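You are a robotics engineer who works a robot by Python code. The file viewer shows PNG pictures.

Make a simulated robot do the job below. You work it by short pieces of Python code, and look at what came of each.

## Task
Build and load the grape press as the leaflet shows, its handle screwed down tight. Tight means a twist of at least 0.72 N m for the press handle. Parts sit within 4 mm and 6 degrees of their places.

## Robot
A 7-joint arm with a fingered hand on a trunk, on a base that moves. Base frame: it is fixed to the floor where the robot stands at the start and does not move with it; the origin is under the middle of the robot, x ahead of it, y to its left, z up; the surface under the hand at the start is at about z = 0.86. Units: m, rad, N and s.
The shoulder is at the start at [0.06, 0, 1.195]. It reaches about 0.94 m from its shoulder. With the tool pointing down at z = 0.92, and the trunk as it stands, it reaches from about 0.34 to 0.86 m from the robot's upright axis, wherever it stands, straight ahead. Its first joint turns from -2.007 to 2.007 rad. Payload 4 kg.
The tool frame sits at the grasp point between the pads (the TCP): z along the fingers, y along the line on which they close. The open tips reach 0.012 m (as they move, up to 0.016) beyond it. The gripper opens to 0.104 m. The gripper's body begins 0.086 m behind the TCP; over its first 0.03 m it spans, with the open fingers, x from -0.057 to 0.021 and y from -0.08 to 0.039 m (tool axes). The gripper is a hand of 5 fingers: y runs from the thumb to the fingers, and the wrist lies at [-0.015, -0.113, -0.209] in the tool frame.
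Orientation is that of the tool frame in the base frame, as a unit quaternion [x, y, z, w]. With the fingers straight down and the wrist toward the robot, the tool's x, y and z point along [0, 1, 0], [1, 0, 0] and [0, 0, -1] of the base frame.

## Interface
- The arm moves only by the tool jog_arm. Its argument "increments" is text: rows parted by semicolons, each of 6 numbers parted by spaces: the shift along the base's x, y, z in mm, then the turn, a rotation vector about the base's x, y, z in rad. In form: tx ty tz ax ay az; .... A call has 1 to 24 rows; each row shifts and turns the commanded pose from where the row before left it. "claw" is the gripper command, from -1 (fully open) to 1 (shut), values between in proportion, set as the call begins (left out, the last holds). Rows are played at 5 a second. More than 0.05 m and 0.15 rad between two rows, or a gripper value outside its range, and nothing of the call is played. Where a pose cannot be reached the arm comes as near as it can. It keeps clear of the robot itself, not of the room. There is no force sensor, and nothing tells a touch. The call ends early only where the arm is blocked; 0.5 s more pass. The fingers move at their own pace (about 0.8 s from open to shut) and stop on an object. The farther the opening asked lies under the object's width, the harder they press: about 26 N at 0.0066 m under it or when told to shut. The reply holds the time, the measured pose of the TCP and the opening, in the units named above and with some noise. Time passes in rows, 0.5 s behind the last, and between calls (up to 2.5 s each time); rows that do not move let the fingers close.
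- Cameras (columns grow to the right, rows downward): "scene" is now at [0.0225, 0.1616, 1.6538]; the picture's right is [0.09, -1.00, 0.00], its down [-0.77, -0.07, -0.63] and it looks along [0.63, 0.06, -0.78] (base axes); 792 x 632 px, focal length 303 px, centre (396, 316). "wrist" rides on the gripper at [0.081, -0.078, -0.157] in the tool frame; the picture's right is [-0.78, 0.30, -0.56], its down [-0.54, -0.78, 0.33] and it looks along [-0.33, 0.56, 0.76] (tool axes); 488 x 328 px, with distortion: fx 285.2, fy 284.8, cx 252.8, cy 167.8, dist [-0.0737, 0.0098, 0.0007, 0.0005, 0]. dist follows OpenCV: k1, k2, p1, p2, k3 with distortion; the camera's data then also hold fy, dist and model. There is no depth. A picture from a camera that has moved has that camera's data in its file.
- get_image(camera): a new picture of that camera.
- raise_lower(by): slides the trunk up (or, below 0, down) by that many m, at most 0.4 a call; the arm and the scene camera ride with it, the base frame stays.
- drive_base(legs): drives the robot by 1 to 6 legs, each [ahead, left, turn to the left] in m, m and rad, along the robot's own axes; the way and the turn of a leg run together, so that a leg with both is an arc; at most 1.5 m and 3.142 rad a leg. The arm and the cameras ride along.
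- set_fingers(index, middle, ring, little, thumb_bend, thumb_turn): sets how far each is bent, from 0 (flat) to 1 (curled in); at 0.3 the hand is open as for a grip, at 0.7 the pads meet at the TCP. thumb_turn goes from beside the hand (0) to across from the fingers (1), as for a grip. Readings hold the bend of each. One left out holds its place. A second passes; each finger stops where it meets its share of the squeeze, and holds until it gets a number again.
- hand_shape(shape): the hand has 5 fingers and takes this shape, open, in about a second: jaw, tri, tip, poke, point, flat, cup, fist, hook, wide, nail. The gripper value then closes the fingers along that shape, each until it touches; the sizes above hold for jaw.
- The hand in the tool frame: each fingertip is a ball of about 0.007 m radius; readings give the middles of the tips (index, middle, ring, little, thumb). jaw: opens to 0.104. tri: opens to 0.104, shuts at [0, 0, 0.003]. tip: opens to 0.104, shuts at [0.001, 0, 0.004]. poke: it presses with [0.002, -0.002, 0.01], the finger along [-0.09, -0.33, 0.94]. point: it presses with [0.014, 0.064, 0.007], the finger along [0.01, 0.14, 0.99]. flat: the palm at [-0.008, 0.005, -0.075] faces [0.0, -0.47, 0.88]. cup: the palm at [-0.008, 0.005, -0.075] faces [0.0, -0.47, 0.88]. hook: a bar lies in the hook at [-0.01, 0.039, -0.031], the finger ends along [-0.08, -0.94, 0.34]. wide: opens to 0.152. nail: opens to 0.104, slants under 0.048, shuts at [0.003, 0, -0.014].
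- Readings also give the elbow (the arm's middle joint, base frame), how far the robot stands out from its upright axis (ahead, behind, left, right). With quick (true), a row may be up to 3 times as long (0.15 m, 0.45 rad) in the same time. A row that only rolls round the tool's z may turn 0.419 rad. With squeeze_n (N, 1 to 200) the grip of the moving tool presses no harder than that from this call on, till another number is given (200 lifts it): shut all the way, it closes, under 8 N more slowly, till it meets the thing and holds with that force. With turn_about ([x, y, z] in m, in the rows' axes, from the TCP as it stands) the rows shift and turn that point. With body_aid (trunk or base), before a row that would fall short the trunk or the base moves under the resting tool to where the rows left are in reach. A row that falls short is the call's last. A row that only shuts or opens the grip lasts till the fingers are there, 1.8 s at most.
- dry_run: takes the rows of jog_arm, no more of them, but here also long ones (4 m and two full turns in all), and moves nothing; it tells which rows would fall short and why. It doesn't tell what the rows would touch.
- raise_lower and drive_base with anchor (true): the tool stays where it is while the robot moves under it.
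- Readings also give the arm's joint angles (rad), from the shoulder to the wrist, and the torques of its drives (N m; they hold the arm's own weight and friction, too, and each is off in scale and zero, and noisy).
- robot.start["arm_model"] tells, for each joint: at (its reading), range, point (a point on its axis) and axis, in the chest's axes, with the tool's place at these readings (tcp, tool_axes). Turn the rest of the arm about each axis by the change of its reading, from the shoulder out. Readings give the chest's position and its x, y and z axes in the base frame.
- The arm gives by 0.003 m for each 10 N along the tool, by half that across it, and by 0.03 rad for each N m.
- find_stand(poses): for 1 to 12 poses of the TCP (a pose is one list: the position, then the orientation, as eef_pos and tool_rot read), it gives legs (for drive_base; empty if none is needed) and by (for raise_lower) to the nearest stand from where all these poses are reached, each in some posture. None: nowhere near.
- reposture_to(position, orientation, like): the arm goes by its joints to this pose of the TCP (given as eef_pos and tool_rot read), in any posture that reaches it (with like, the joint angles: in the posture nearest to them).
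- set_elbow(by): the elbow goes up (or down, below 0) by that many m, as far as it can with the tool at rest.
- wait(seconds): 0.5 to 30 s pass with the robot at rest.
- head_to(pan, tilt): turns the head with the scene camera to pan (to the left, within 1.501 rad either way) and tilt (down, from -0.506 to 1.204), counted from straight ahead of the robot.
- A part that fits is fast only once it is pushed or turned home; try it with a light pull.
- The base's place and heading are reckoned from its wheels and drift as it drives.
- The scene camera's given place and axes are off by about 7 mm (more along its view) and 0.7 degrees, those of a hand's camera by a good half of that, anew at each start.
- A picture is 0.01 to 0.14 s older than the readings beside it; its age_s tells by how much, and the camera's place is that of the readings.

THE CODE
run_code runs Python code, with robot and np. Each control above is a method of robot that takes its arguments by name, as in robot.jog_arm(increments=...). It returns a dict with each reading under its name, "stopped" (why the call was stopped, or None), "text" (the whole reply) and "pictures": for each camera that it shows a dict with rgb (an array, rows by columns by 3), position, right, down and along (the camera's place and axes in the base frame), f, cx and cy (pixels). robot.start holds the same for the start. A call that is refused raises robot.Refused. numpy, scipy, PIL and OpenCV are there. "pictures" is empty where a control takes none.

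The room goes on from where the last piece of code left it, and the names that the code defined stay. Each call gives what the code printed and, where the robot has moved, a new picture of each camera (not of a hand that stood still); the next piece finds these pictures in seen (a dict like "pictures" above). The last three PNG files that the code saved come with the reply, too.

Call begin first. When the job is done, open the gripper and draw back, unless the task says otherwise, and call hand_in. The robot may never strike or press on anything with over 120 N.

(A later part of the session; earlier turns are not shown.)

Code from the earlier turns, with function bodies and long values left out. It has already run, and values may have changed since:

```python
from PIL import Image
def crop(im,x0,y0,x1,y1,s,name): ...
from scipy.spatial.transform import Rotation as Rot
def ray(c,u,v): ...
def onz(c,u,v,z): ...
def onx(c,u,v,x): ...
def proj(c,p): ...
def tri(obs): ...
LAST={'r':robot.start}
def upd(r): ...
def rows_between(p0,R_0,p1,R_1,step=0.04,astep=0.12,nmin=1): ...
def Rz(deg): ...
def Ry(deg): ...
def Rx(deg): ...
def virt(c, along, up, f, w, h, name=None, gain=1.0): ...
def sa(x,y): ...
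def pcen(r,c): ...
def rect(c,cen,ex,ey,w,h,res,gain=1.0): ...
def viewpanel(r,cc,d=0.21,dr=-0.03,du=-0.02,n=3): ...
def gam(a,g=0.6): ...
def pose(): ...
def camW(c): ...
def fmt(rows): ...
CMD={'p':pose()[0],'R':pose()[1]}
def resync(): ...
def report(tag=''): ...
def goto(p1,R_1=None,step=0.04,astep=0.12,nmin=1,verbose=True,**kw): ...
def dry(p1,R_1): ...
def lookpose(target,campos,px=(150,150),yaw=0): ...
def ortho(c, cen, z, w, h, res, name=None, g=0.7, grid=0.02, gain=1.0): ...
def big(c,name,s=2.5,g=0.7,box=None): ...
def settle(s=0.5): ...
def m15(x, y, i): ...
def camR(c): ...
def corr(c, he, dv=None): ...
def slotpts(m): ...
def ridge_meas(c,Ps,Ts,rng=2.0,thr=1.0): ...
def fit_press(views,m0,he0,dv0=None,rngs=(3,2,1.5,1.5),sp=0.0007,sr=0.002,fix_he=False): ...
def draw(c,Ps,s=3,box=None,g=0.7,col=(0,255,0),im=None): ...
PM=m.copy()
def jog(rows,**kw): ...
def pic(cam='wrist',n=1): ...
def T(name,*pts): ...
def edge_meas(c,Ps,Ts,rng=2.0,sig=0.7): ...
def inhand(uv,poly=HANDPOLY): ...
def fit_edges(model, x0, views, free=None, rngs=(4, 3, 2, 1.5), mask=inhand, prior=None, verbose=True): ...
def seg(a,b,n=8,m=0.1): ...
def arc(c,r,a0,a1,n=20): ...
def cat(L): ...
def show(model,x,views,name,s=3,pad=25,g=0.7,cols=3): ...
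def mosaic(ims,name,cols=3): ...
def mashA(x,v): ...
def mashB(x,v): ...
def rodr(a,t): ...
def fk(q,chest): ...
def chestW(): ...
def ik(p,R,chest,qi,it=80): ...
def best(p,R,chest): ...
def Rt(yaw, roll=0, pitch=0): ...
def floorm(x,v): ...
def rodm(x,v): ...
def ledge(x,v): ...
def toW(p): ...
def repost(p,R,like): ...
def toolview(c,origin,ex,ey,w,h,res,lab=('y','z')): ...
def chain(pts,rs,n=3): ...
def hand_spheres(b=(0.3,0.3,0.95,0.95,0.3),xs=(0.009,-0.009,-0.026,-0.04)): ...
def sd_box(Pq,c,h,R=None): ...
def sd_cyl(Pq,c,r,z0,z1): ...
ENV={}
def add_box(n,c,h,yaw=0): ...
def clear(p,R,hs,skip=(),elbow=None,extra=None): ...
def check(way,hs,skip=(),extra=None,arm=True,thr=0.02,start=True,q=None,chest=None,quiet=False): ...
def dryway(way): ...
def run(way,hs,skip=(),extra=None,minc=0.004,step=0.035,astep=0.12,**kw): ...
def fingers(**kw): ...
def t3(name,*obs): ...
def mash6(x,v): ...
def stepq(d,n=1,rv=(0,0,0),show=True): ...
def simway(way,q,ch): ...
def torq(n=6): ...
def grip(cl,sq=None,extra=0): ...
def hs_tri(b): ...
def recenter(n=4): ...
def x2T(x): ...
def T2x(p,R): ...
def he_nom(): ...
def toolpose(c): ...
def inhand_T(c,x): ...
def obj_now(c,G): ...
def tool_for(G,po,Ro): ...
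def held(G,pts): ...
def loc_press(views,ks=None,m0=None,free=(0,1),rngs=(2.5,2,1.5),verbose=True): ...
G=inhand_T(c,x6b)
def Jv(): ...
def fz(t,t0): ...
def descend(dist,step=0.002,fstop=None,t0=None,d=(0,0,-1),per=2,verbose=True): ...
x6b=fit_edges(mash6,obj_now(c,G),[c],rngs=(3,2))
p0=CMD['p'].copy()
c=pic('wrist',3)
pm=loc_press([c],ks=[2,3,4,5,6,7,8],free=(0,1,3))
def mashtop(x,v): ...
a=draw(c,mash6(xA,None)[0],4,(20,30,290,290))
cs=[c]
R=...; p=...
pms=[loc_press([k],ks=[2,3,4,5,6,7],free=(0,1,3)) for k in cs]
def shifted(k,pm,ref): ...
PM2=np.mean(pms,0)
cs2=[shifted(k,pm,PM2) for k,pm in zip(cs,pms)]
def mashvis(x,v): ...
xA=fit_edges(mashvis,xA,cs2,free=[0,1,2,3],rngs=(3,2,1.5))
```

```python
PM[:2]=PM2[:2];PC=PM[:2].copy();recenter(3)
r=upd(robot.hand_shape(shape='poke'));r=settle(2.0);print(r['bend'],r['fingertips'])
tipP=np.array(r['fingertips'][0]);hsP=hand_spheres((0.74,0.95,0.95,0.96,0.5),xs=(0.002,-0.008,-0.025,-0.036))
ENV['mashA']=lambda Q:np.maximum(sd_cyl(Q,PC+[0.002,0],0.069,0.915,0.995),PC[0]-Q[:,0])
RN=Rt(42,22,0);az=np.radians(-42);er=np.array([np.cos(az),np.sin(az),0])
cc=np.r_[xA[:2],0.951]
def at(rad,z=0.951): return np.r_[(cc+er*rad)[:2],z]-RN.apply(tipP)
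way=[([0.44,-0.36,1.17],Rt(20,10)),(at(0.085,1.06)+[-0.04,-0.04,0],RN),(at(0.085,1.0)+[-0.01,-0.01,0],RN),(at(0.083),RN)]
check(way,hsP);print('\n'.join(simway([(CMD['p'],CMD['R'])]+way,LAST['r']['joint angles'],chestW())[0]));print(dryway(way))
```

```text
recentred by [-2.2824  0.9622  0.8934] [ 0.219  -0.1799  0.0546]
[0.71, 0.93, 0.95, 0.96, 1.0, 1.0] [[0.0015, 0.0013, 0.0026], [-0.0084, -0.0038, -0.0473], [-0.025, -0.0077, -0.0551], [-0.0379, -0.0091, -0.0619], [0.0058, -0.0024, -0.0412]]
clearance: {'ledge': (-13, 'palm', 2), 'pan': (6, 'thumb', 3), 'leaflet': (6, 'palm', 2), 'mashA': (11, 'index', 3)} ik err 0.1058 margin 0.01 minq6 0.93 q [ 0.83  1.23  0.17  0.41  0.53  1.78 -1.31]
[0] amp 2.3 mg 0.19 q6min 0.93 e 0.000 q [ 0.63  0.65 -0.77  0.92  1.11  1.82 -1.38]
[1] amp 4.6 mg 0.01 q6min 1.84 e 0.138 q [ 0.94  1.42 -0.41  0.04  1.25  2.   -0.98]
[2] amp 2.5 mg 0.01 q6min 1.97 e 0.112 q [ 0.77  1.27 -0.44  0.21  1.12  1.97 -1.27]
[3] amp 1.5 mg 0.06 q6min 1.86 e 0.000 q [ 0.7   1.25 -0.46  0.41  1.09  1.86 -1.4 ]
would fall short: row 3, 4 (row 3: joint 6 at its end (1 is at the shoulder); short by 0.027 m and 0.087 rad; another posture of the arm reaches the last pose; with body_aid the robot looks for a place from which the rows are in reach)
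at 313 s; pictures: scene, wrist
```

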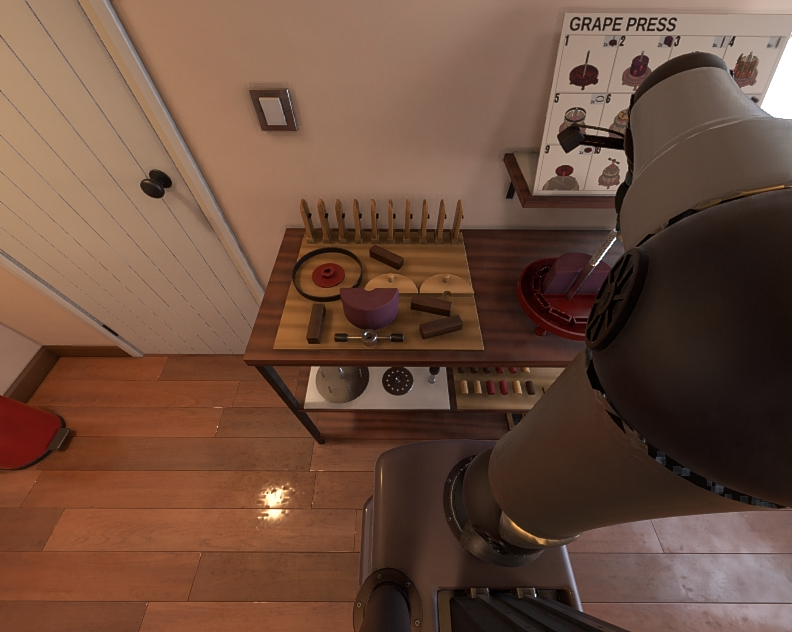

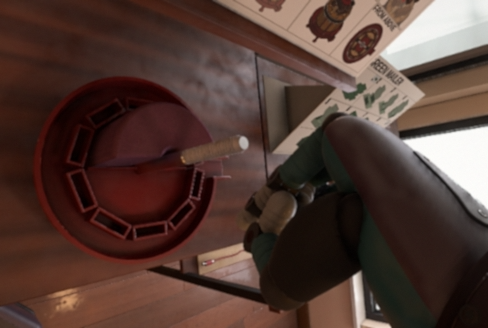

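```python
az=np.radians(-45);er=np.array([np.cos(az),np.sin(az),0])
hsP=hand_spheres((0.74,0.95,0.95,0.96,0.7),xs=(0.002,-0.008,-0.025,-0.036))
Sp,lab=hsP;keep=~((lab=='thumb')&(Sp[:,2]>-0.03));hsP=(np.vstack([Sp[keep],[[0.006,-0.003,-0.041,0.008],[0.005,-0.02,-0.03,0.009]]]),np.r_[lab[keep],['thumb']*2])
for yaw,roll,pitch in[(10,30,-10),(0,35,-10),(10,35,-20),(-10,35,-15),(20,30,-20)]:
    RN=Rt(yaw,roll,pitch)
    way=[([0.45,-0.35,1.15],Rt(5,15,-10)),(at(0.085,1.04)+[-0.06,-0.05,0],RN),(at(0.085,0.975)+[-0.01,-0.02,0],RN),(at(0.083),RN)]
    print(yaw,roll,pitch);check(way,hsP);print({k:v for k,v in clear(at(0.072),RN,(hsP[0][hsP[1]!='index'],hsP[1][hsP[1]!='index'])).items() if v[0]<0.01})
```

```text
10 30 -10
clearance: {'mashA': (7, 'thumb', 3), 'pan': (10, 'index', 3)} ik err 0.0000 margin 0.38 minq6 0.88 q [ 0.87  0.93 -0.08  1.08  1.06  1.31 -1.26]
{'mashA': (np.float64(-0.003548388752376527), np.str_('thumb'))}
0 35 -10
clearance: {'mashA': (4, 'thumb', 3), 'pan': (10, 'index', 3)} ik err 0.0000 margin 0.38 minq6 0.88 q [ 0.85  0.89 -0.13  1.2   1.18  1.23 -1.2 ]
{'mashA': (np.float64(-0.006473315634958459), np.str_('thumb'))}
10 35 -20
clearance: {'mashA': (5, 'thumb', 3), 'pan': (10, 'index', 3)} ik err 0.0000 margin 0.38 minq6 0.88 q [ 0.94  0.94 -0.02  1.18  1.22  1.28 -1.35]
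{'mashA': (np.float64(-0.005052362703345683), np.str_('thumb'))}
-10 35 -15
clearance: {'mashA': (-5, 'thumb', 3), 'pan': (10, 'index', 3)} ik err 0.0000 margin 0.38 minq6 0.88 q [ 0.79  0.79 -0.22  1.44  1.45  1.07 -1.33]
{'mashA': (np.float64(-0.014811550172864346), np.str_('thumb'))}
20 30 -20
clearance: {'mashA': (9, 'thumb', 3), 'pan': (10, 'index', 3)} ik err 0.0000 margin 0.35 minq6 0.88 q [ 0.97  0.99  0.05  1.04  1.07  1.36 -1.38]
{'mashA': (np.float64(-0.0013647757998694662), np.str_('thumb'))}
at 313 s; pictures: none, as the robot has not moved
```

```python
RN=Rt(27,35,-22)
print({k:v for k,v in clear(at(0.072),RN,(hsP[0][hsP[1]!='index'],hsP[1][hsP[1]!='index'])).items() if v[0]<0.01})
run([([0.45,-0.35,1.15],Rt(5,15,-10)),(at(0.085,1.04)+[-0.06,-0.05,0],RN)],hsP,step=0.012,astep=0.06)
run([(at(0.085,0.975)+[-0.01,-0.02,0],RN)],hsP,step=0.006)
run([(at(0.083),RN)],hsP,step=0.003)
def wrench(t,t0):
    J,A=Jv();w=np.array([1/.2,1/.2,1/.2,1/.2,1/.06,1/.06,1/.06]);return -np.linalg.lstsq(J*w[:,None],(np.array(t)-t0)*w,rcond=None)[0]
c=pic('wrist',2);big(c,'a.png',2.5)
```

```text
{'mashA': (np.float64(0.003713494696472997), np.str_('thumb'))}
clearance: {} ik err 0.0000 margin 0.22 minq6 0.88 q [ 1.02  1.06 -0.13  0.7   1.18  1.79 -1.19]
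 cmd [ 0.4959 -0.3917  1.0407] err mm [-1.5  0.1  0.6] deg [ 0.  -0.1 -0.2] w 0.0 q [ 0.9   1.08 -0.48  0.71  1.47  1.9  -1.23]
clearance: {} ik err 0.0000 margin 0.13 minq6 1.64 q [ 0.93  1.12 -0.09  0.77  1.17  1.64 -1.27]
 cmd [ 0.5459 -0.3617  0.9757] err mm [-1.  -2.   1.5] deg [ 0.1  0.  -0.2] w 0.0 q [ 0.81  1.15 -0.45  0.76  1.47  1.76 -1.29]
clearance: {'pan': (10, 'index', 0), 'mashA': (11, 'index', 0)} ik err 0.0000 margin 0.26 minq6 1.65 q [ 0.82  1.12 -0.28  0.87  1.33  1.65 -1.35]
 cmd [ 0.5545 -0.3403  0.9517] err mm [ 0.2 -1.5  1.1] deg [ 0.1  0.  -0.2] w 0.0 q [ 0.75  1.14 -0.47  0.86  1.48  1.72 -1.36]
at 325 s; pictures: scene, wrist, a.png
```

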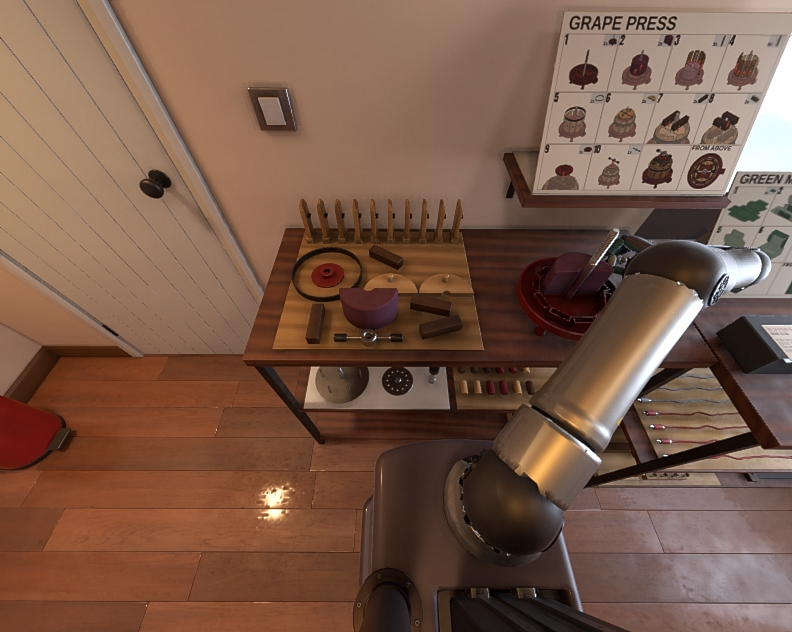

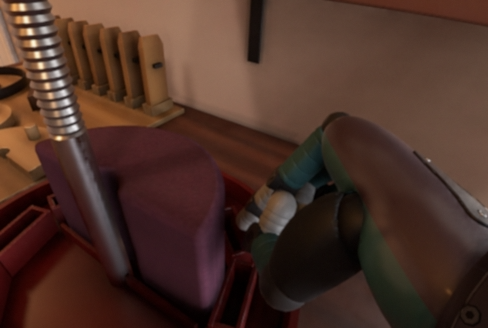

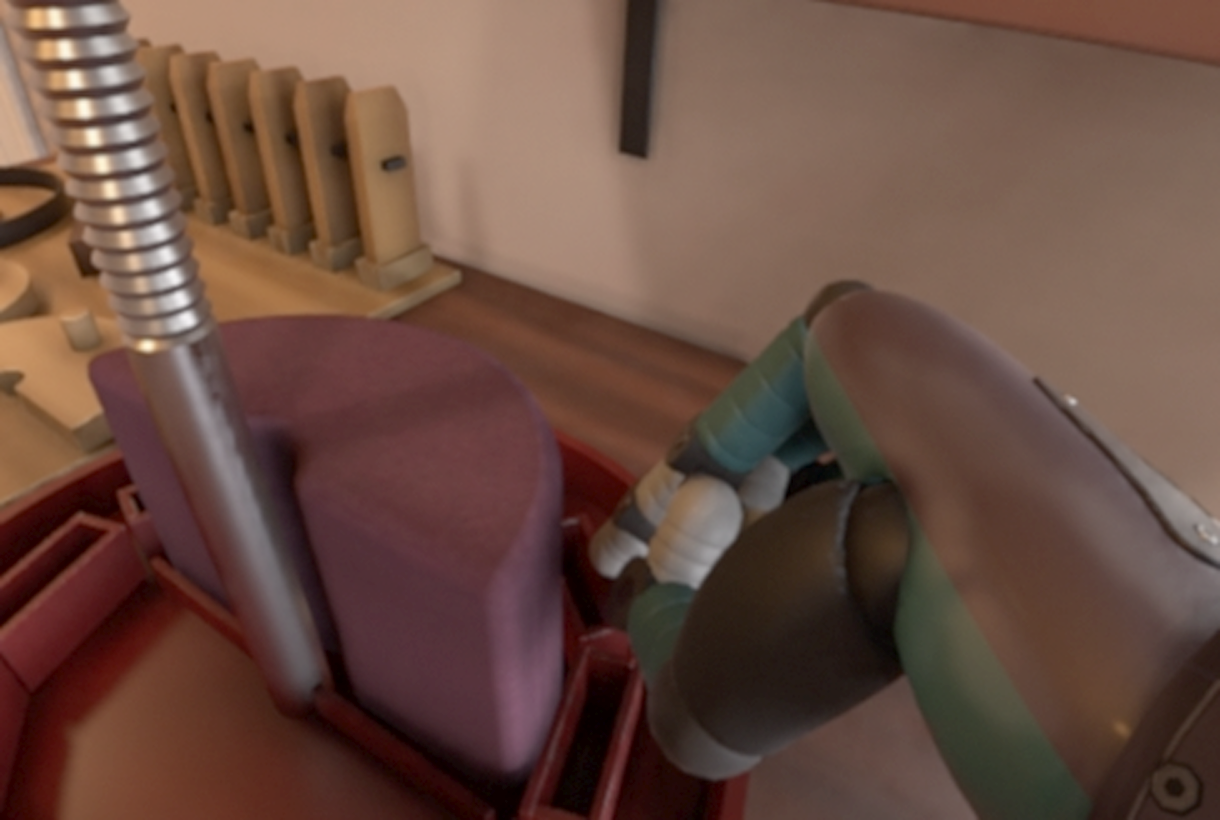

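```python
def mashR(x,v):
    R=Rot.from_rotvec([x[4],x[5],0])*Rot.from_rotvec([0,0,x[3]]);Rr=0.067;H=0.0757;g=0.001
    c=np.array([0,0,H]);cb=np.zeros(3);e=np.array([1.,0,0]);t=np.array([0,1.,0])
    L=[arc(c,Rr,-0.7,1.0,30),seg(c+g*e-0.02*t,c+g*e-0.062*t,10),seg(cb+g*e+Rr*t,c+g*e+Rr*t,10,0.25),seg(cb+g*e-0.02*t,cb+g*e-0.062*t,10)]
    Ps,Ts=cat(L);return R.apply(Ps)+x[:3],R.apply(Ts)
xm=fit_edges(mashR,xA,[c],free=[0,1,3],rngs=(5,4,3,2));x_start=xm.copy();t0=None
for rad in(0.080,0.078,0.076,0.0745,0.073,0.0715,0.070,0.0685):
    r=goto(at(rad),step=0.001,verbose=False);t=r['joint torques']
    if t0 is None: t0=np.array(t)
    c=pic('wrist',2);xm=fit_edges(mashR,xm,[c],free=[0,1,3],rngs=(3,2),verbose=False);F=wrench(t,t0)
    print(rad,'moved',np.round((xm-x_start)[:2]*1000,1),np.round(np.degrees(xm[3]-x_start[3]),1),'F',np.round(F,1))
    if np.linalg.norm((xm-x_start)[:2])>0.0025 or np.linalg.norm(F[:2])>9: break
Image.fromarray(draw(c,mashR(xm,None)[0],3,(0,80,320,328))).save('a.png')
```

```text
fit [ 0.497  -0.273   0.9189  0.0089  0.      0.    ] med px [0.33] [47]
0.08 moved [-0.1 -0.4] -0.3 F [-0. -0. -0.]
0.078 moved [ 0.2 -0.3] -0.2 F [-0.2 -0.3  0.1]
0.076 moved [-0.1 -0.2] -0.1 F [0.2 0.1 0. ]
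0.0745 moved [-0.3 -4.7] 1.4 F [ 0.1  0.  -0. ]
at 329 s; pictures: scene, wrist, a.png
```

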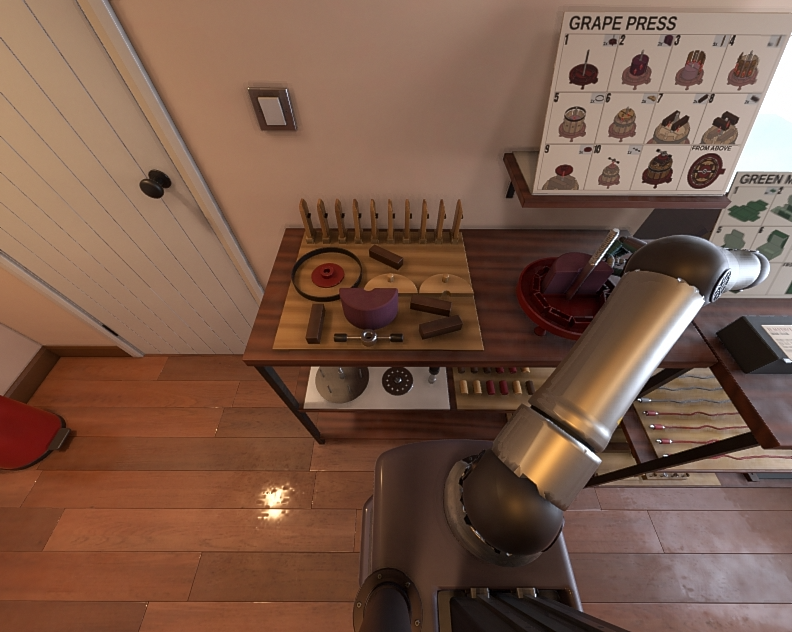

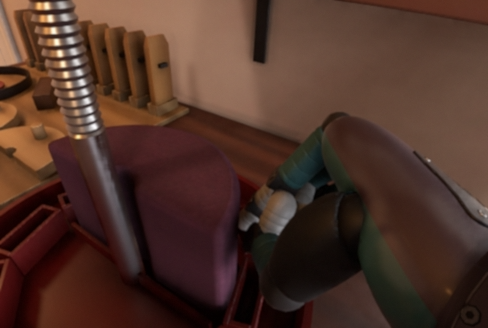

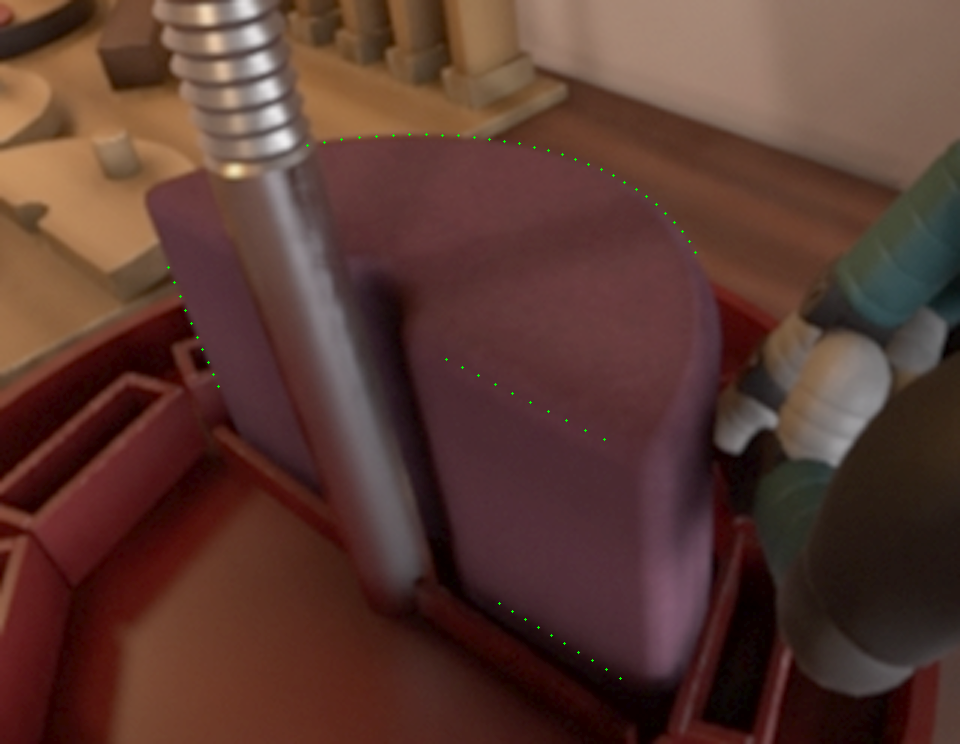

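```python
x_start=xm.copy();print(xm)
for rad in(0.073,0.0715,0.070,0.0685,0.067):
    r=goto(at(rad),step=0.001,verbose=False);t=r['joint torques']
    c=pic('wrist',2);xm=fit_edges(mashR,xm,[c],free=[0,1,3],rngs=(3,2),verbose=False);F=wrench(t,t0)
    print(rad,'moved',np.round((xm-x_start)[:2]*1000,1),np.round(np.degrees(xm[3]-x_start[3]),1),'F',np.round(F,1))
    if np.linalg.norm((xm-x_start)[:2])>0.0025 or np.linalg.norm(F[:2])>9: break
goto(at(0.08),step=0.002);c=pic('wrist',2);xm=fit_edges(mashR,xm,[c],free=[0,1,3],rngs=(3,2))
Image.fromarray(draw(c,mashR(xm,None)[0],3,(0,80,320,328))).save('a.png')
```

```text
[ 0.4967 -0.2778  0.9189  0.0327  0.      0.    ]
0.073 moved [1.1 2.2] -0.0 F [-0.  -1.   0.4]
0.0715 moved [1.2 3.7] -0.2 F [ 2.7 -1.4 -1. ]
 cmd [ 0.5524 -0.3381  0.9517] err mm [ 0.8 -1.1  2.5] deg [-0.  -0.  -0.3] w 0.0 q [ 0.75  1.13 -0.46  0.88  1.48  1.72 -1.37]
fit [ 0.4982 -0.2758  0.9189  0.0354  0.      0.    ] med px [0.45] [52]
at 331 s; pictures: scene, wrist, a.png
```

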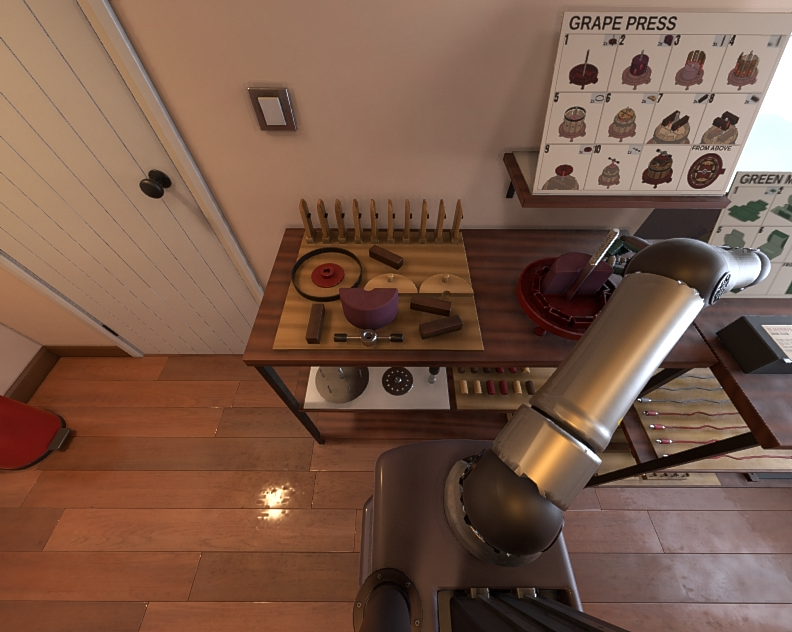

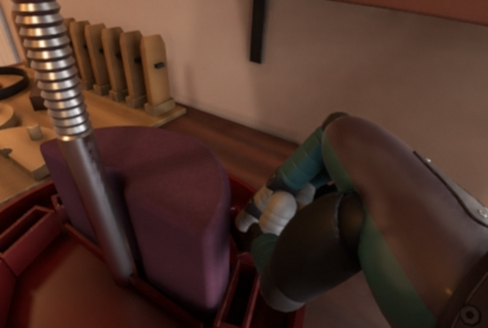

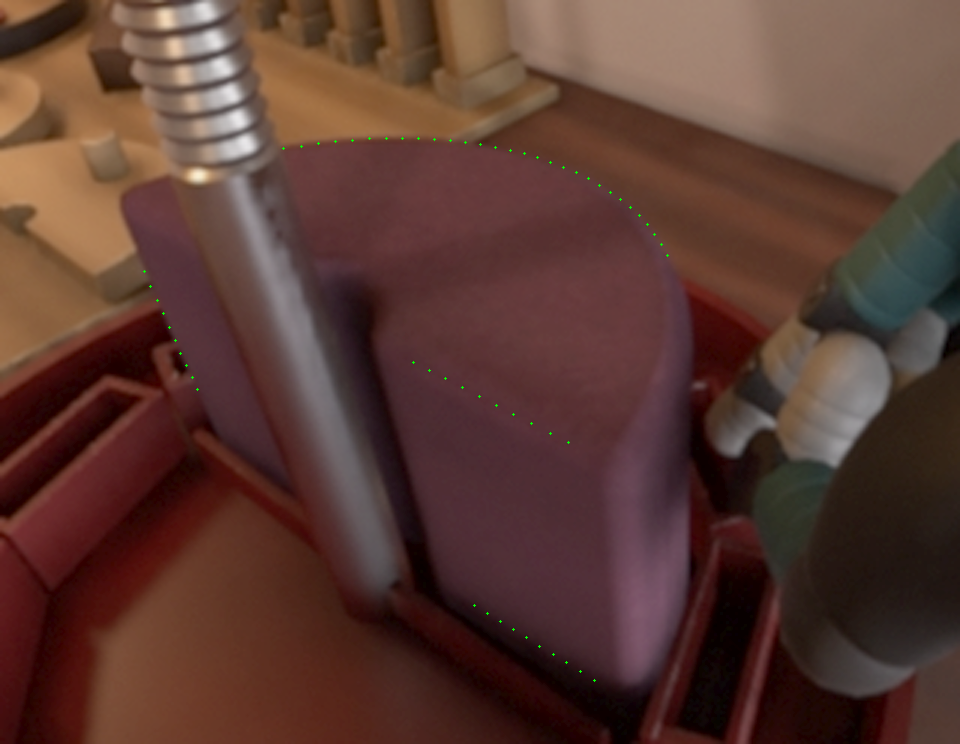

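```python
cb=c
goto(at(0.074),step=0.002,verbose=False);t0=np.array(LAST['r']['joint torques'])
for rad in(0.072,0.0705,0.069,0.0678,0.0666):
    r=goto(at(rad),step=0.001,verbose=False);F=wrench(torq(2),t0);print(rad,np.round(F,1),r['fingertips'][0])
    if np.linalg.norm(F[:2])>8: break
goto(at(0.08),step=0.002);settle();c=pic('wrist',2)
mosaic([big(k,None,3.5,0.6,(20,110,260,328)) for k in(cb,c)],'a.png',2)
```

```text
0.072 [-0.4 -1.   0.2] [0.0028, -0.0007, 0.003]
0.0705 [ 1.5 -2.   0.9] [0.0017, 0.0005, 0.0028]
0.069 [ 0.9 -0.7 -0.2] [0.0014, 0.0005, 0.0028]
0.0678 [ 6.4 -1.9 -0.4] [0.0076, -0.0032, 0.0013]
0.0666 [ 5.2 -3.6 -1. ] [0.003, -0.0034, 0.0018]
 cmd [ 0.5524 -0.3381  0.9517] err mm [ 0.9 -0.3  1.2] deg [ 0.1  0.  -0.2] w 0.0 q [ 0.75  1.13 -0.45  0.88  1.47  1.71 -1.37]
at 344 s; pictures: scene, wrist, a.png
```

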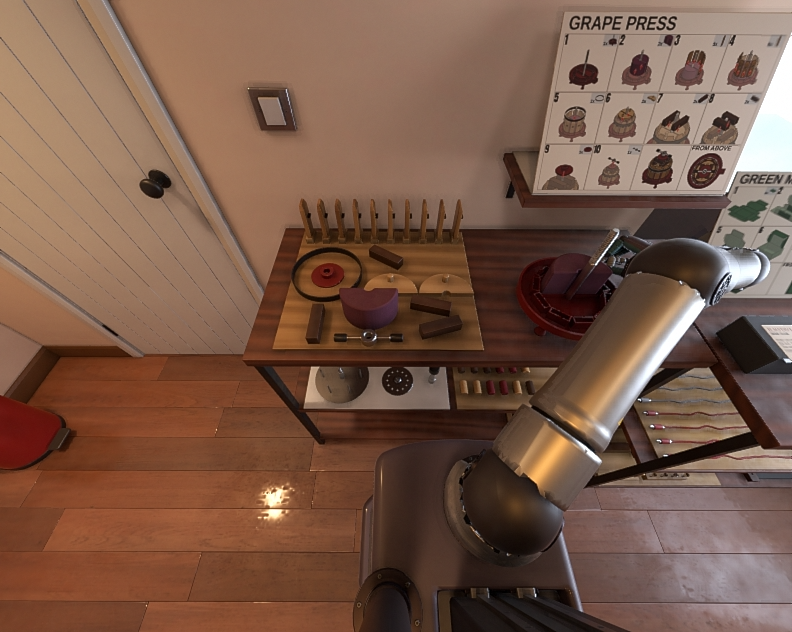

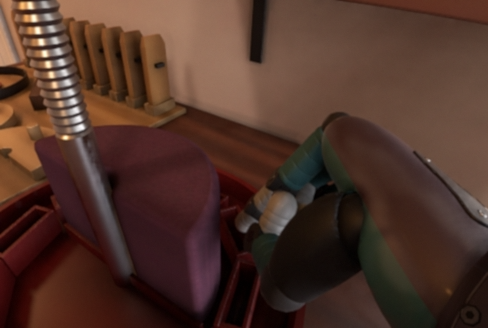

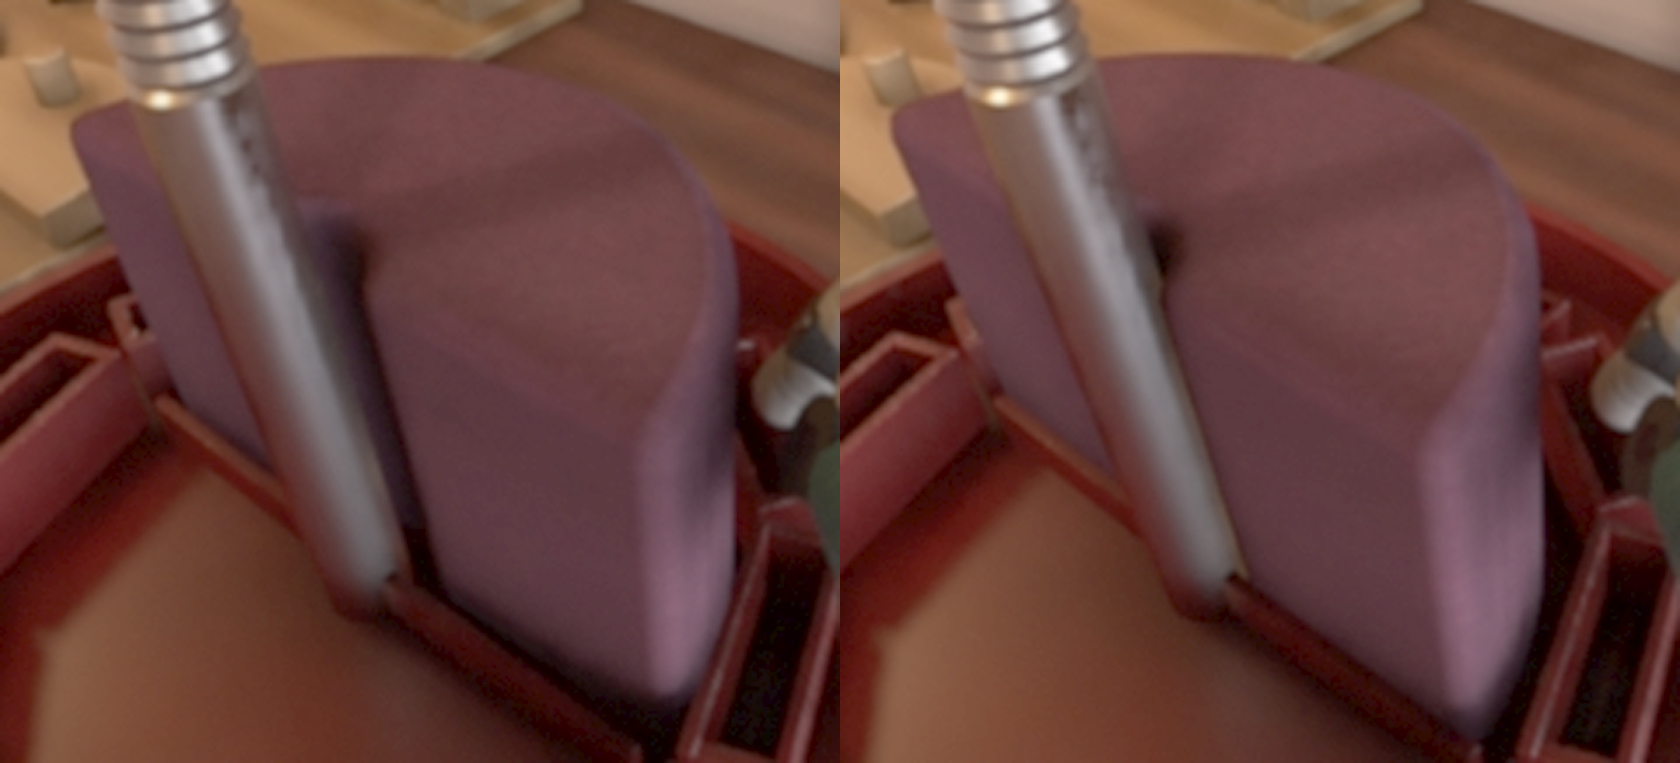

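```python
run([(at(0.085,0.975)+[-0.01,-0.02,0],RN),(at(0.085,1.04)+[-0.06,-0.05,0],RN)],hsP,step=0.006)
def survey(specs,hs,ks,step=0.018):
    cs=[]
    for cp,yaw in specs:
        p,R=lookpose([0.4925,-0.276,0.95],cp,px=(150,160),yaw=yaw)
        run([(p,R)],hs,step=step,astep=0.08);settle();cs.append(pic('wrist',3))
    pms=[loc_press([k],ks=ks,free=(0,1,3)) for k in cs];ref=np.mean(pms,0)
    return [shifted(k,pm,ref) for k,pm in zip(cs,pms)],ref
run([([0.45,-0.35,1.16],Rt(5,15,-10))],hsP,step=0.012,astep=0.06)
cs2,PM2=survey([([0.40,-0.24,1.33],10),([0.50,-0.20,1.34],-15)],hsP,[3,4,5,6,7])
xA=fit_edges(mashvis,np.r_[PM2[:2]+[0.001,0.001],0.9185,-0.01,0,0],cs2,free=[0,1,3],rngs=(3,2,1.5));print('offset',(xA[:2]-PM2[:2])*1000,np.degrees(xA[3]-PM2[3]))
show(mashvis,xA,cs2,'a.png',4,pad=35,cols=2)
```

```text
clearance: {'mashA': (8, 'index', 0), 'pan': (10, 'index', 0)} ik err 0.0000 margin 0.26 minq6 1.69 q [ 1.06  1.05  0.    0.7   1.08  1.75 -1.18]
 cmd [ 0.4959 -0.3917  1.0407] err mm [-1.2 -1.7  0.5] deg [ 0.1  0.  -0.2] w 0.0 q [ 0.9   1.08 -0.47  0.7   1.46  1.89 -1.22]
clearance: {} ik err 0.0000 margin 0.14 minq6 1.42 q [ 0.87  0.44 -0.27  1.22  0.96  1.42 -1.19]
 cmd [ 0.45 -0.35  1.16] err mm [-0.3 -0.1  1.9] deg [ 0.  -0.3  0.1] w 0.0 q [ 0.59  0.51 -0.74  1.23  1.19  1.56 -1.27]
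clearance: {} ik err 0.0000 margin 0.46 minq6 1.41 q [ 0.33  0.42 -0.73  1.15  0.61  1.41 -1.15]
 cmd [ 0.4505 -0.3302  1.1656] err mm [-1.6 -0.8  1.4] deg [-0.1 -0.1 -0. ] w 0.0 q [ 0.23  0.46 -0.91  1.16  0.71  1.44 -1.2 ]
clearance: {} ik err 0.0000 margin 0.50 minq6 1.43 q [ 0.09  0.55 -0.98  1.01  0.46  1.51 -0.59]
 cmd [ 0.4726 -0.3037  1.1781] err mm [ 0.2 -0.3  0.5] deg [-0.2 -0.1  0.1] w 0.0 q [ 0.06  0.57 -1.05  1.01  0.51  1.52 -0.61]
press [ 0.493  -0.2768  0.9367 -0.0131] shift mm [ 0.5 -0.4  0. ] n 70 med 0.03
press [ 0.4942 -0.2755  0.9367 -0.0116] shift mm [1.6 0.9 0. ] n 70 med 0.21
fit [ 0.4944 -0.2732  0.9185 -0.0082  0.      0.    ] med px [0.28, 0.25] [55, 50]
offset [0.8042 3.0283] 0.2368362061859931
at 357 s; pictures: scene, wrist, a.png
```

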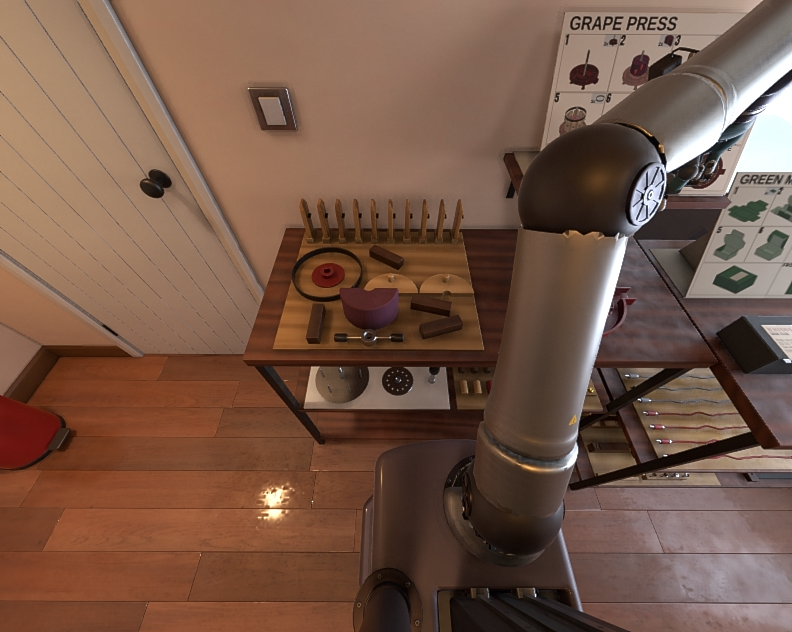

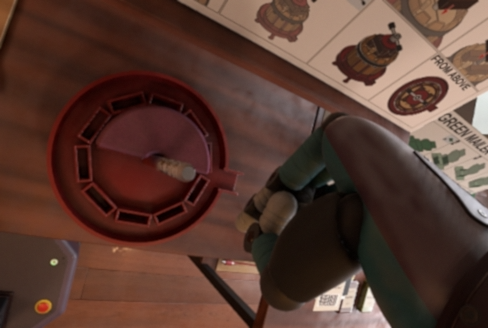

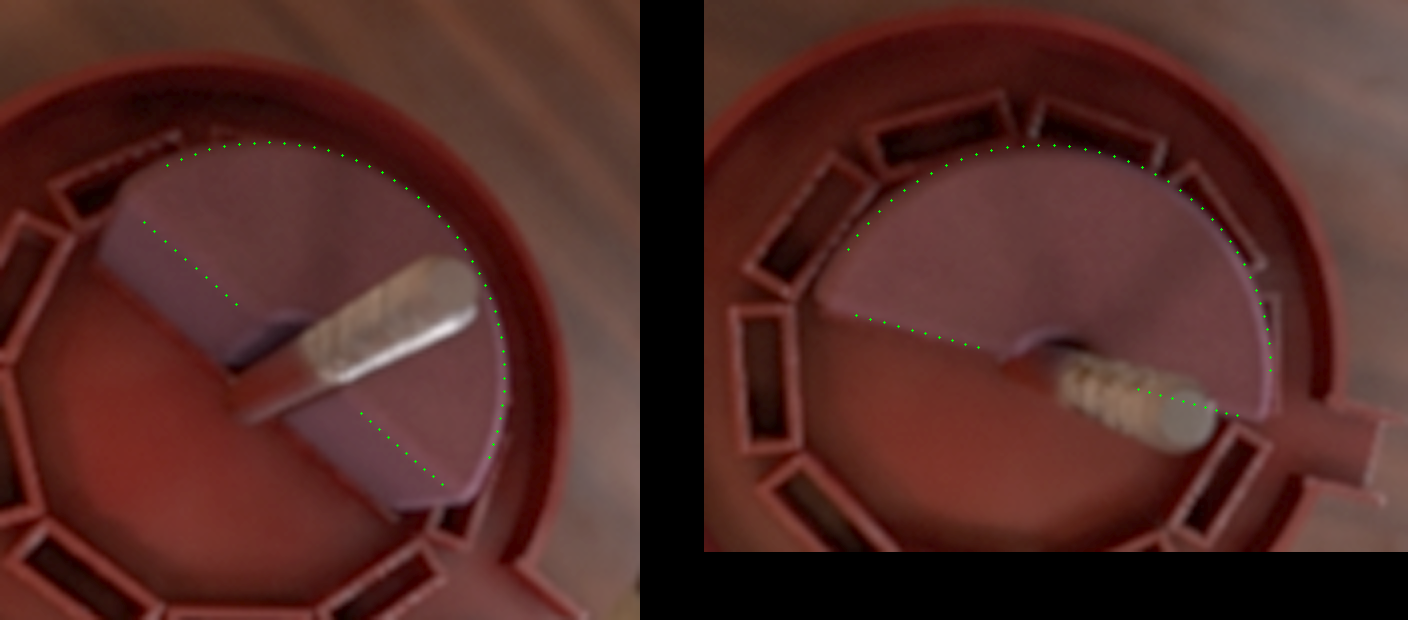

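```python
def hs_wide(b):
    Sp,lab=hand_spheres((b,b,b,b,b),xs=(0.006,-0.011,-0.027,-0.044));return Sp,lab
ENV['mashA']=lambda Q:np.maximum(sd_cyl(Q,PC+[0.001,0.002],0.069,0.915,0.995),PC[0]+0.002-Q[:,0])
RB=Rt(-90.6,20,0);gB=np.array([0.470,0.2064,0.932]);pB=np.r_[PC+[-0.0215,0],0.971]
way=[(CMD['p'],CMD['R']),([0.45,-0.1,1.17],Rt(-30,10)),([0.46,0.1,1.08],Rt(-70,20)),(gB+[0,0,0.08],RB),(gB,RB),(gB+[0,0,0.09],RB),([0.44,-0.1,1.04],RB),(pB+[-0.025,0,0.05],RB),(pB+[0,0,0.05],RB),(pB,RB)]
for dz in(0,0.1):
    print('\n'.join(simway(way,LAST['r']['joint angles'],chestW()+[0,0,dz])[0]))
print(dryway(way[1:]))
check(way[1:],hs_wide(0.2))
```

```text
[0] amp 2.7 mg 0.01 q6min 0.92 e 0.004 q [-0.69 -0.3  -0.77  1.81 -0.4   0.92  0.59]
[1] amp 1.2 mg 0.01 q6min 0.89 e 0.002 q [-0.64  0.01 -0.08  1.92 -0.78  1.16  2.2 ]
[2] amp 0.9 mg 0.32 q6min 1.19 e 0.000 q [-0.78  0.42 -0.01  1.62 -0.67  1.43  2.69]
[3] amp 0.8 mg 0.19 q6min 1.27 e 0.000 q [-0.79  0.55 -0.02  1.7  -0.7   1.27  2.82]
[4] amp 0.8 mg 0.20 q6min 1.29 e 0.000 q [-0.78  0.41 -0.01  1.61 -0.67  1.45  2.67]
[5] amp 1.2 mg 0.27 q6min 0.98 e 0.000 q [-0.38 -0.04 -0.33  2.1  -0.86  0.98  2.21]
[6] amp 1.2 mg 0.27 q6min 0.53 e 0.000 q [-0.05  0.14 -0.6   1.99 -0.69  0.53  1.7 ]
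[7] amp 1.6 mg 0.48 q6min 0.53 e 0.000 q [-0.04  0.21 -0.57  1.92 -0.63  0.54  1.68]
[8] amp 1.0 mg 0.54 q6min 0.40 e 0.000 q [-0.06  0.32 -0.61  1.98 -0.7   0.4   1.81]
[0] amp 3.8 mg 0.06 q6min 0.61 e 0.000 q [-0.73 -0.25 -0.91  2.06 -0.43  0.61  0.63]
[1] amp 1.4 mg 0.08 q6min 0.58 e 0.000 q [-0.75  0.17 -0.2   2.08 -0.88  0.93  2.45]
[2] amp 1.1 mg 0.19 q6min 0.95 e 0.000 q [-0.87  0.59 -0.13  1.71 -0.65  1.2   2.81]
[3] amp 1.1 mg 0.08 q6min 1.06 e 0.000 q [-0.88  0.76 -0.14  1.72 -0.67  1.06  2.93]
[4] amp 1.1 mg 0.09 q6min 1.08 e 0.000 q [-0.87  0.57 -0.13  1.71 -0.65  1.22  2.79]
[5] amp 1.4 mg 0.21 q6min 0.71 e 0.000 q [-0.46  0.19 -0.45  2.23 -1.    0.71  2.51]
[6] amp 1.7 mg 0.42 q6min 0.26 e 0.000 q [-0.01  0.38 -0.58  2.1  -1.03  0.26  2.17]
[7] amp 1.7 mg 0.58 q6min 0.27 e 0.000 q [ 0.03  0.42 -0.52  2.02 -0.96  0.3   2.12]
[8] amp 2.4 mg 0.61 q6min 0.11 e 0.000 q [-0.12  0.62 -0.71  2.04 -1.08  0.11  2.37]
every row is in reach
clearance: {'mashA': (14, 'index', 8)} ik err 0.0000 margin 0.05 minq6 0.33 q [-0.34  0.42 -0.96  1.98 -0.28  0.33  1.46]
at 357 s; pictures: scene, wrist
```

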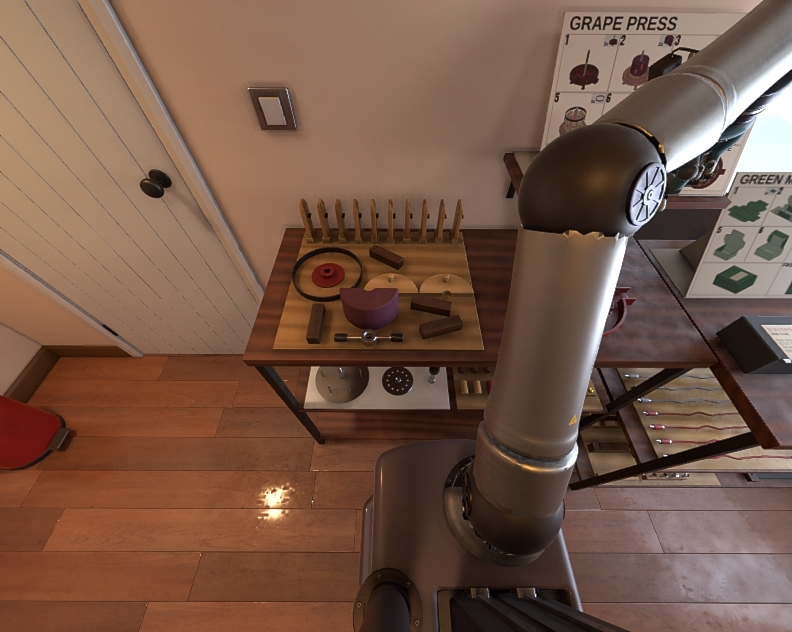

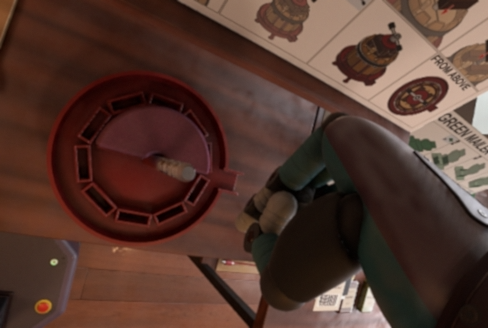

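```python
run([([0.50,-0.17,1.17],Rt(-10,0,5)),([0.53,-0.02,1.10],Rt(-30,5)),([0.50,0.12,1.06],Rt(-70,15)),(gB+[0,0,0.09],RB)],hsP,step=0.02,astep=0.09)
r=upd(robot.hand_shape(shape='wide'));r=settle(3.0);print(r['gripper_width'],r['bend'],r['fingertips'])
c=pic('wrist',3)
def mashB2(x,v):
    R=Rot.from_rotvec([x[4],x[5],0])*Rot.from_rotvec([0,0,x[3]]);Rr=0.067;H=0.0757;g=0.001
    c=np.array([0,0,H]);cb=np.zeros(3);e=np.array([1.,0,0]);t=np.array([0,1.,0])
    L=[arc(c,Rr,-1.3,1.4,36)]
    for s in(-1,1): L.append(seg(c+g*e+s*0.02*t,c+g*e+s*0.062*t,8))
    Ps,Ts=cat(L);return R.apply(Ps)+x[:3],R.apply(Ts)
xB=fit_edges(mashB2,[0.490,0.2064,0.879,np.pi-0.01,0,0],[c],free=[0,1,3],rngs=(4,3,2))
Image.fromarray(draw(c,mashB2(xB,None)[0],2.5)).save('a.png')
```

```text
clearance: {} ik err 0.0000 margin 0.36 minq6 0.73 q [-1.37  0.53 -0.81  1.61 -0.34  1.31  2.42]
 cmd [0.47   0.2064 1.022 ] err mm [ 0.4 -3.3 -1.2] deg [-0.2 -0.  -0.2] w 0.0 q [-1.53  0.65 -1.1   1.62 -0.16  1.27  2.26]
0.1517 [0.14, 0.16, 0.13, 0.0, 0.0, 1.0] [[0.0058, 0.0821, -0.0146], [-0.0112, 0.0838, -0.013], [-0.0273, 0.0829, -0.017], [-0.0462, 0.0787, -0.0376], [-0.0001, -0.084, -0.0151]]
fit [0.4878 0.2092 0.879  3.147  0.     0.    ] med px [0.23] [23]
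at 368 s; pictures: scene, wrist, a.png
```

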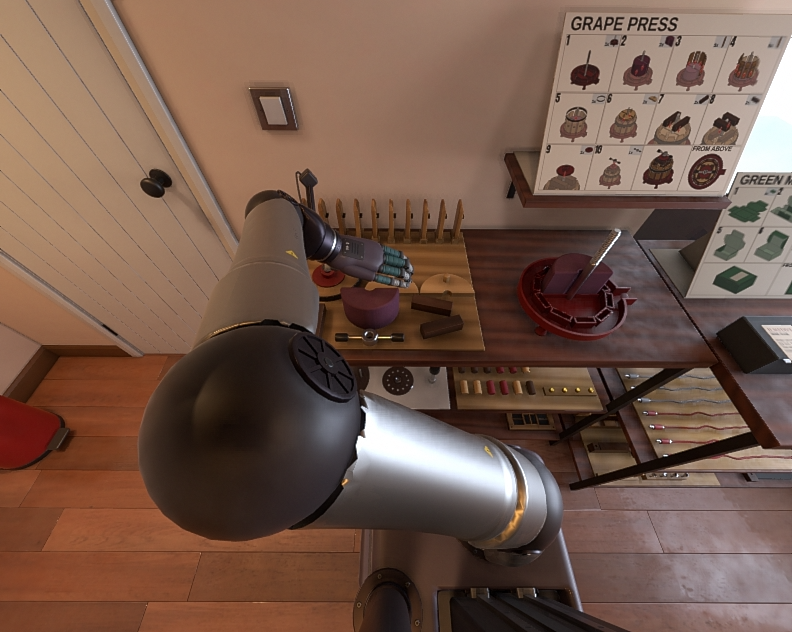

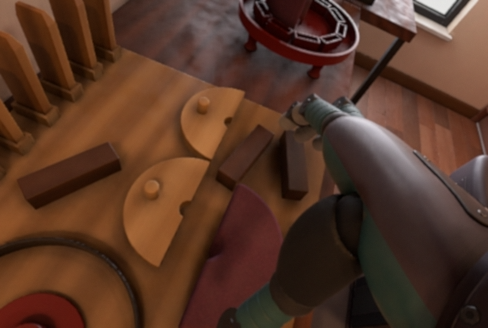

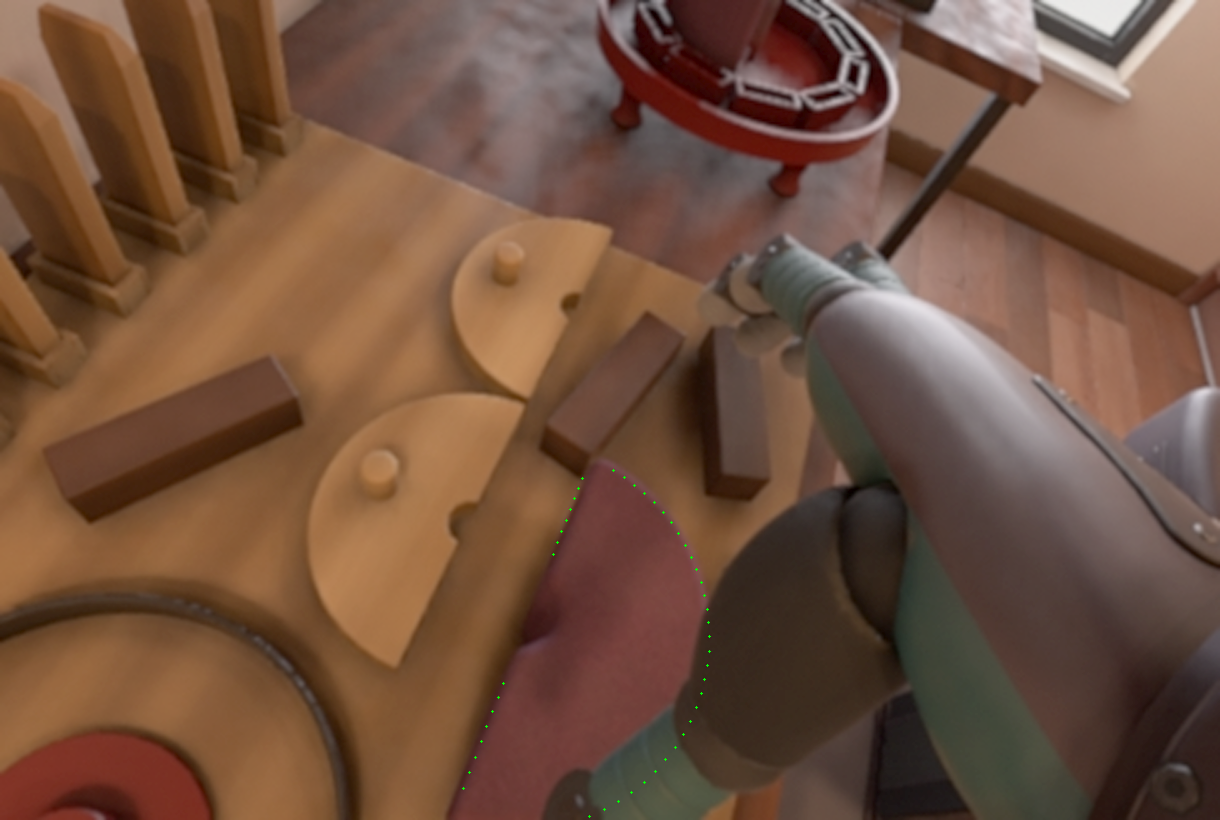

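```python
goto([0.469,0.209,0.99],step=0.005);goto([0.469,0.209,0.965],step=0.004);recenter(2)
goto([0.469,0.208,0.933],step=0.003)
c=pic('wrist',2);xB=fit_edges(mashB2,xB,[c],free=[0,1,3],rngs=(3,2));c0=c;x0_=xB.copy()
grip(1,200,1.0)
c=pic('wrist',2);xB=fit_edges(mashB2,xB,[c],free=[0,1,3],rngs=(4,3,2));c1_=c;x1_=xB.copy()
goto(CMD['p']+[0,0,0.016],step=0.002);settle(1.0)
c=pic('wrist',3);xB=fit_edges(mashB2,xB+[0,0,0.015,0,0,0],[c],rngs=(4,3,2))
print(LAST['r']['bend'],LAST['r']['fingertips'])
mosaic([draw(k,mashB2(x,None)[0],2,(80,80,400,328)) for k,x in((c0,x0_),(c1_,x1_),(c,xB))]+[big(pic('scene',2),None,4,0.7,(290,240,450,364))],'a.png',2)
```

```text
cmd [0.469 0.209 0.99 ] err mm [-0.1 -1.1  1.3] deg [-0.2 -0.  -0.2] w 0.1517 q [-1.52  0.7  -1.07  1.65 -0.13  1.21  2.29]
 cmd [0.469 0.209 0.965] err mm [-0.6 -0.9 -1.7] deg [-0.2 -0.  -0.2] w 0.1517 q [-1.5   0.74 -1.04  1.68 -0.1   1.15  2.31]
recentred by [-0.3415 -1.0331 -0.2   ] [-0.2398 -0.0263 -0.1646]
 cmd [0.469 0.208 0.933] err mm [0.1 0.1 0.3] deg [ 0.2 -0.1  0.2] w 0.1517 q [-1.48  0.79 -1.01  1.71 -0.07  1.09  2.33]
fit [0.4891 0.2062 0.879  3.1401 0.     0.    ] med px [0.29] [17]
grip w 0.1374 [0.22, 0.26, 0.26, 0.22, 0.0, 1.0] [[5.2, 73.3, -7.3], [-11.3, 66.7, -0.9], [-27.2, 66.5, -3.8], [-42.6, 63.1, -22.8], [1.0, -81.8, -12.7]]
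fit [0.4892 0.2049 0.879  3.1419 0.     0.    ] med px [0.29] [17]
 cmd [0.469 0.208 0.949] err mm [ 0.1  0.8 -2.1] deg [0.1 0.1 0.1] w 0.1204 q [-1.49  0.77 -1.02  1.7  -0.08  1.12  2.32]
fit [ 0.4503  0.2465  1.0386  2.7029 -1.0193  0.7761] med px [None] [0]
[0.26, 0.28, 0.3, 0.31, 0.0, 0.97] [[0.006, 0.0686, -0.0025], [-0.0102, 0.0614, 0.0023], [-0.0265, 0.0595, 0.0], [-0.043, 0.057, -0.0198], [-0.0014, -0.0719, -0.0053]]
at 380 s; pictures: scene, wrist, a.png
```

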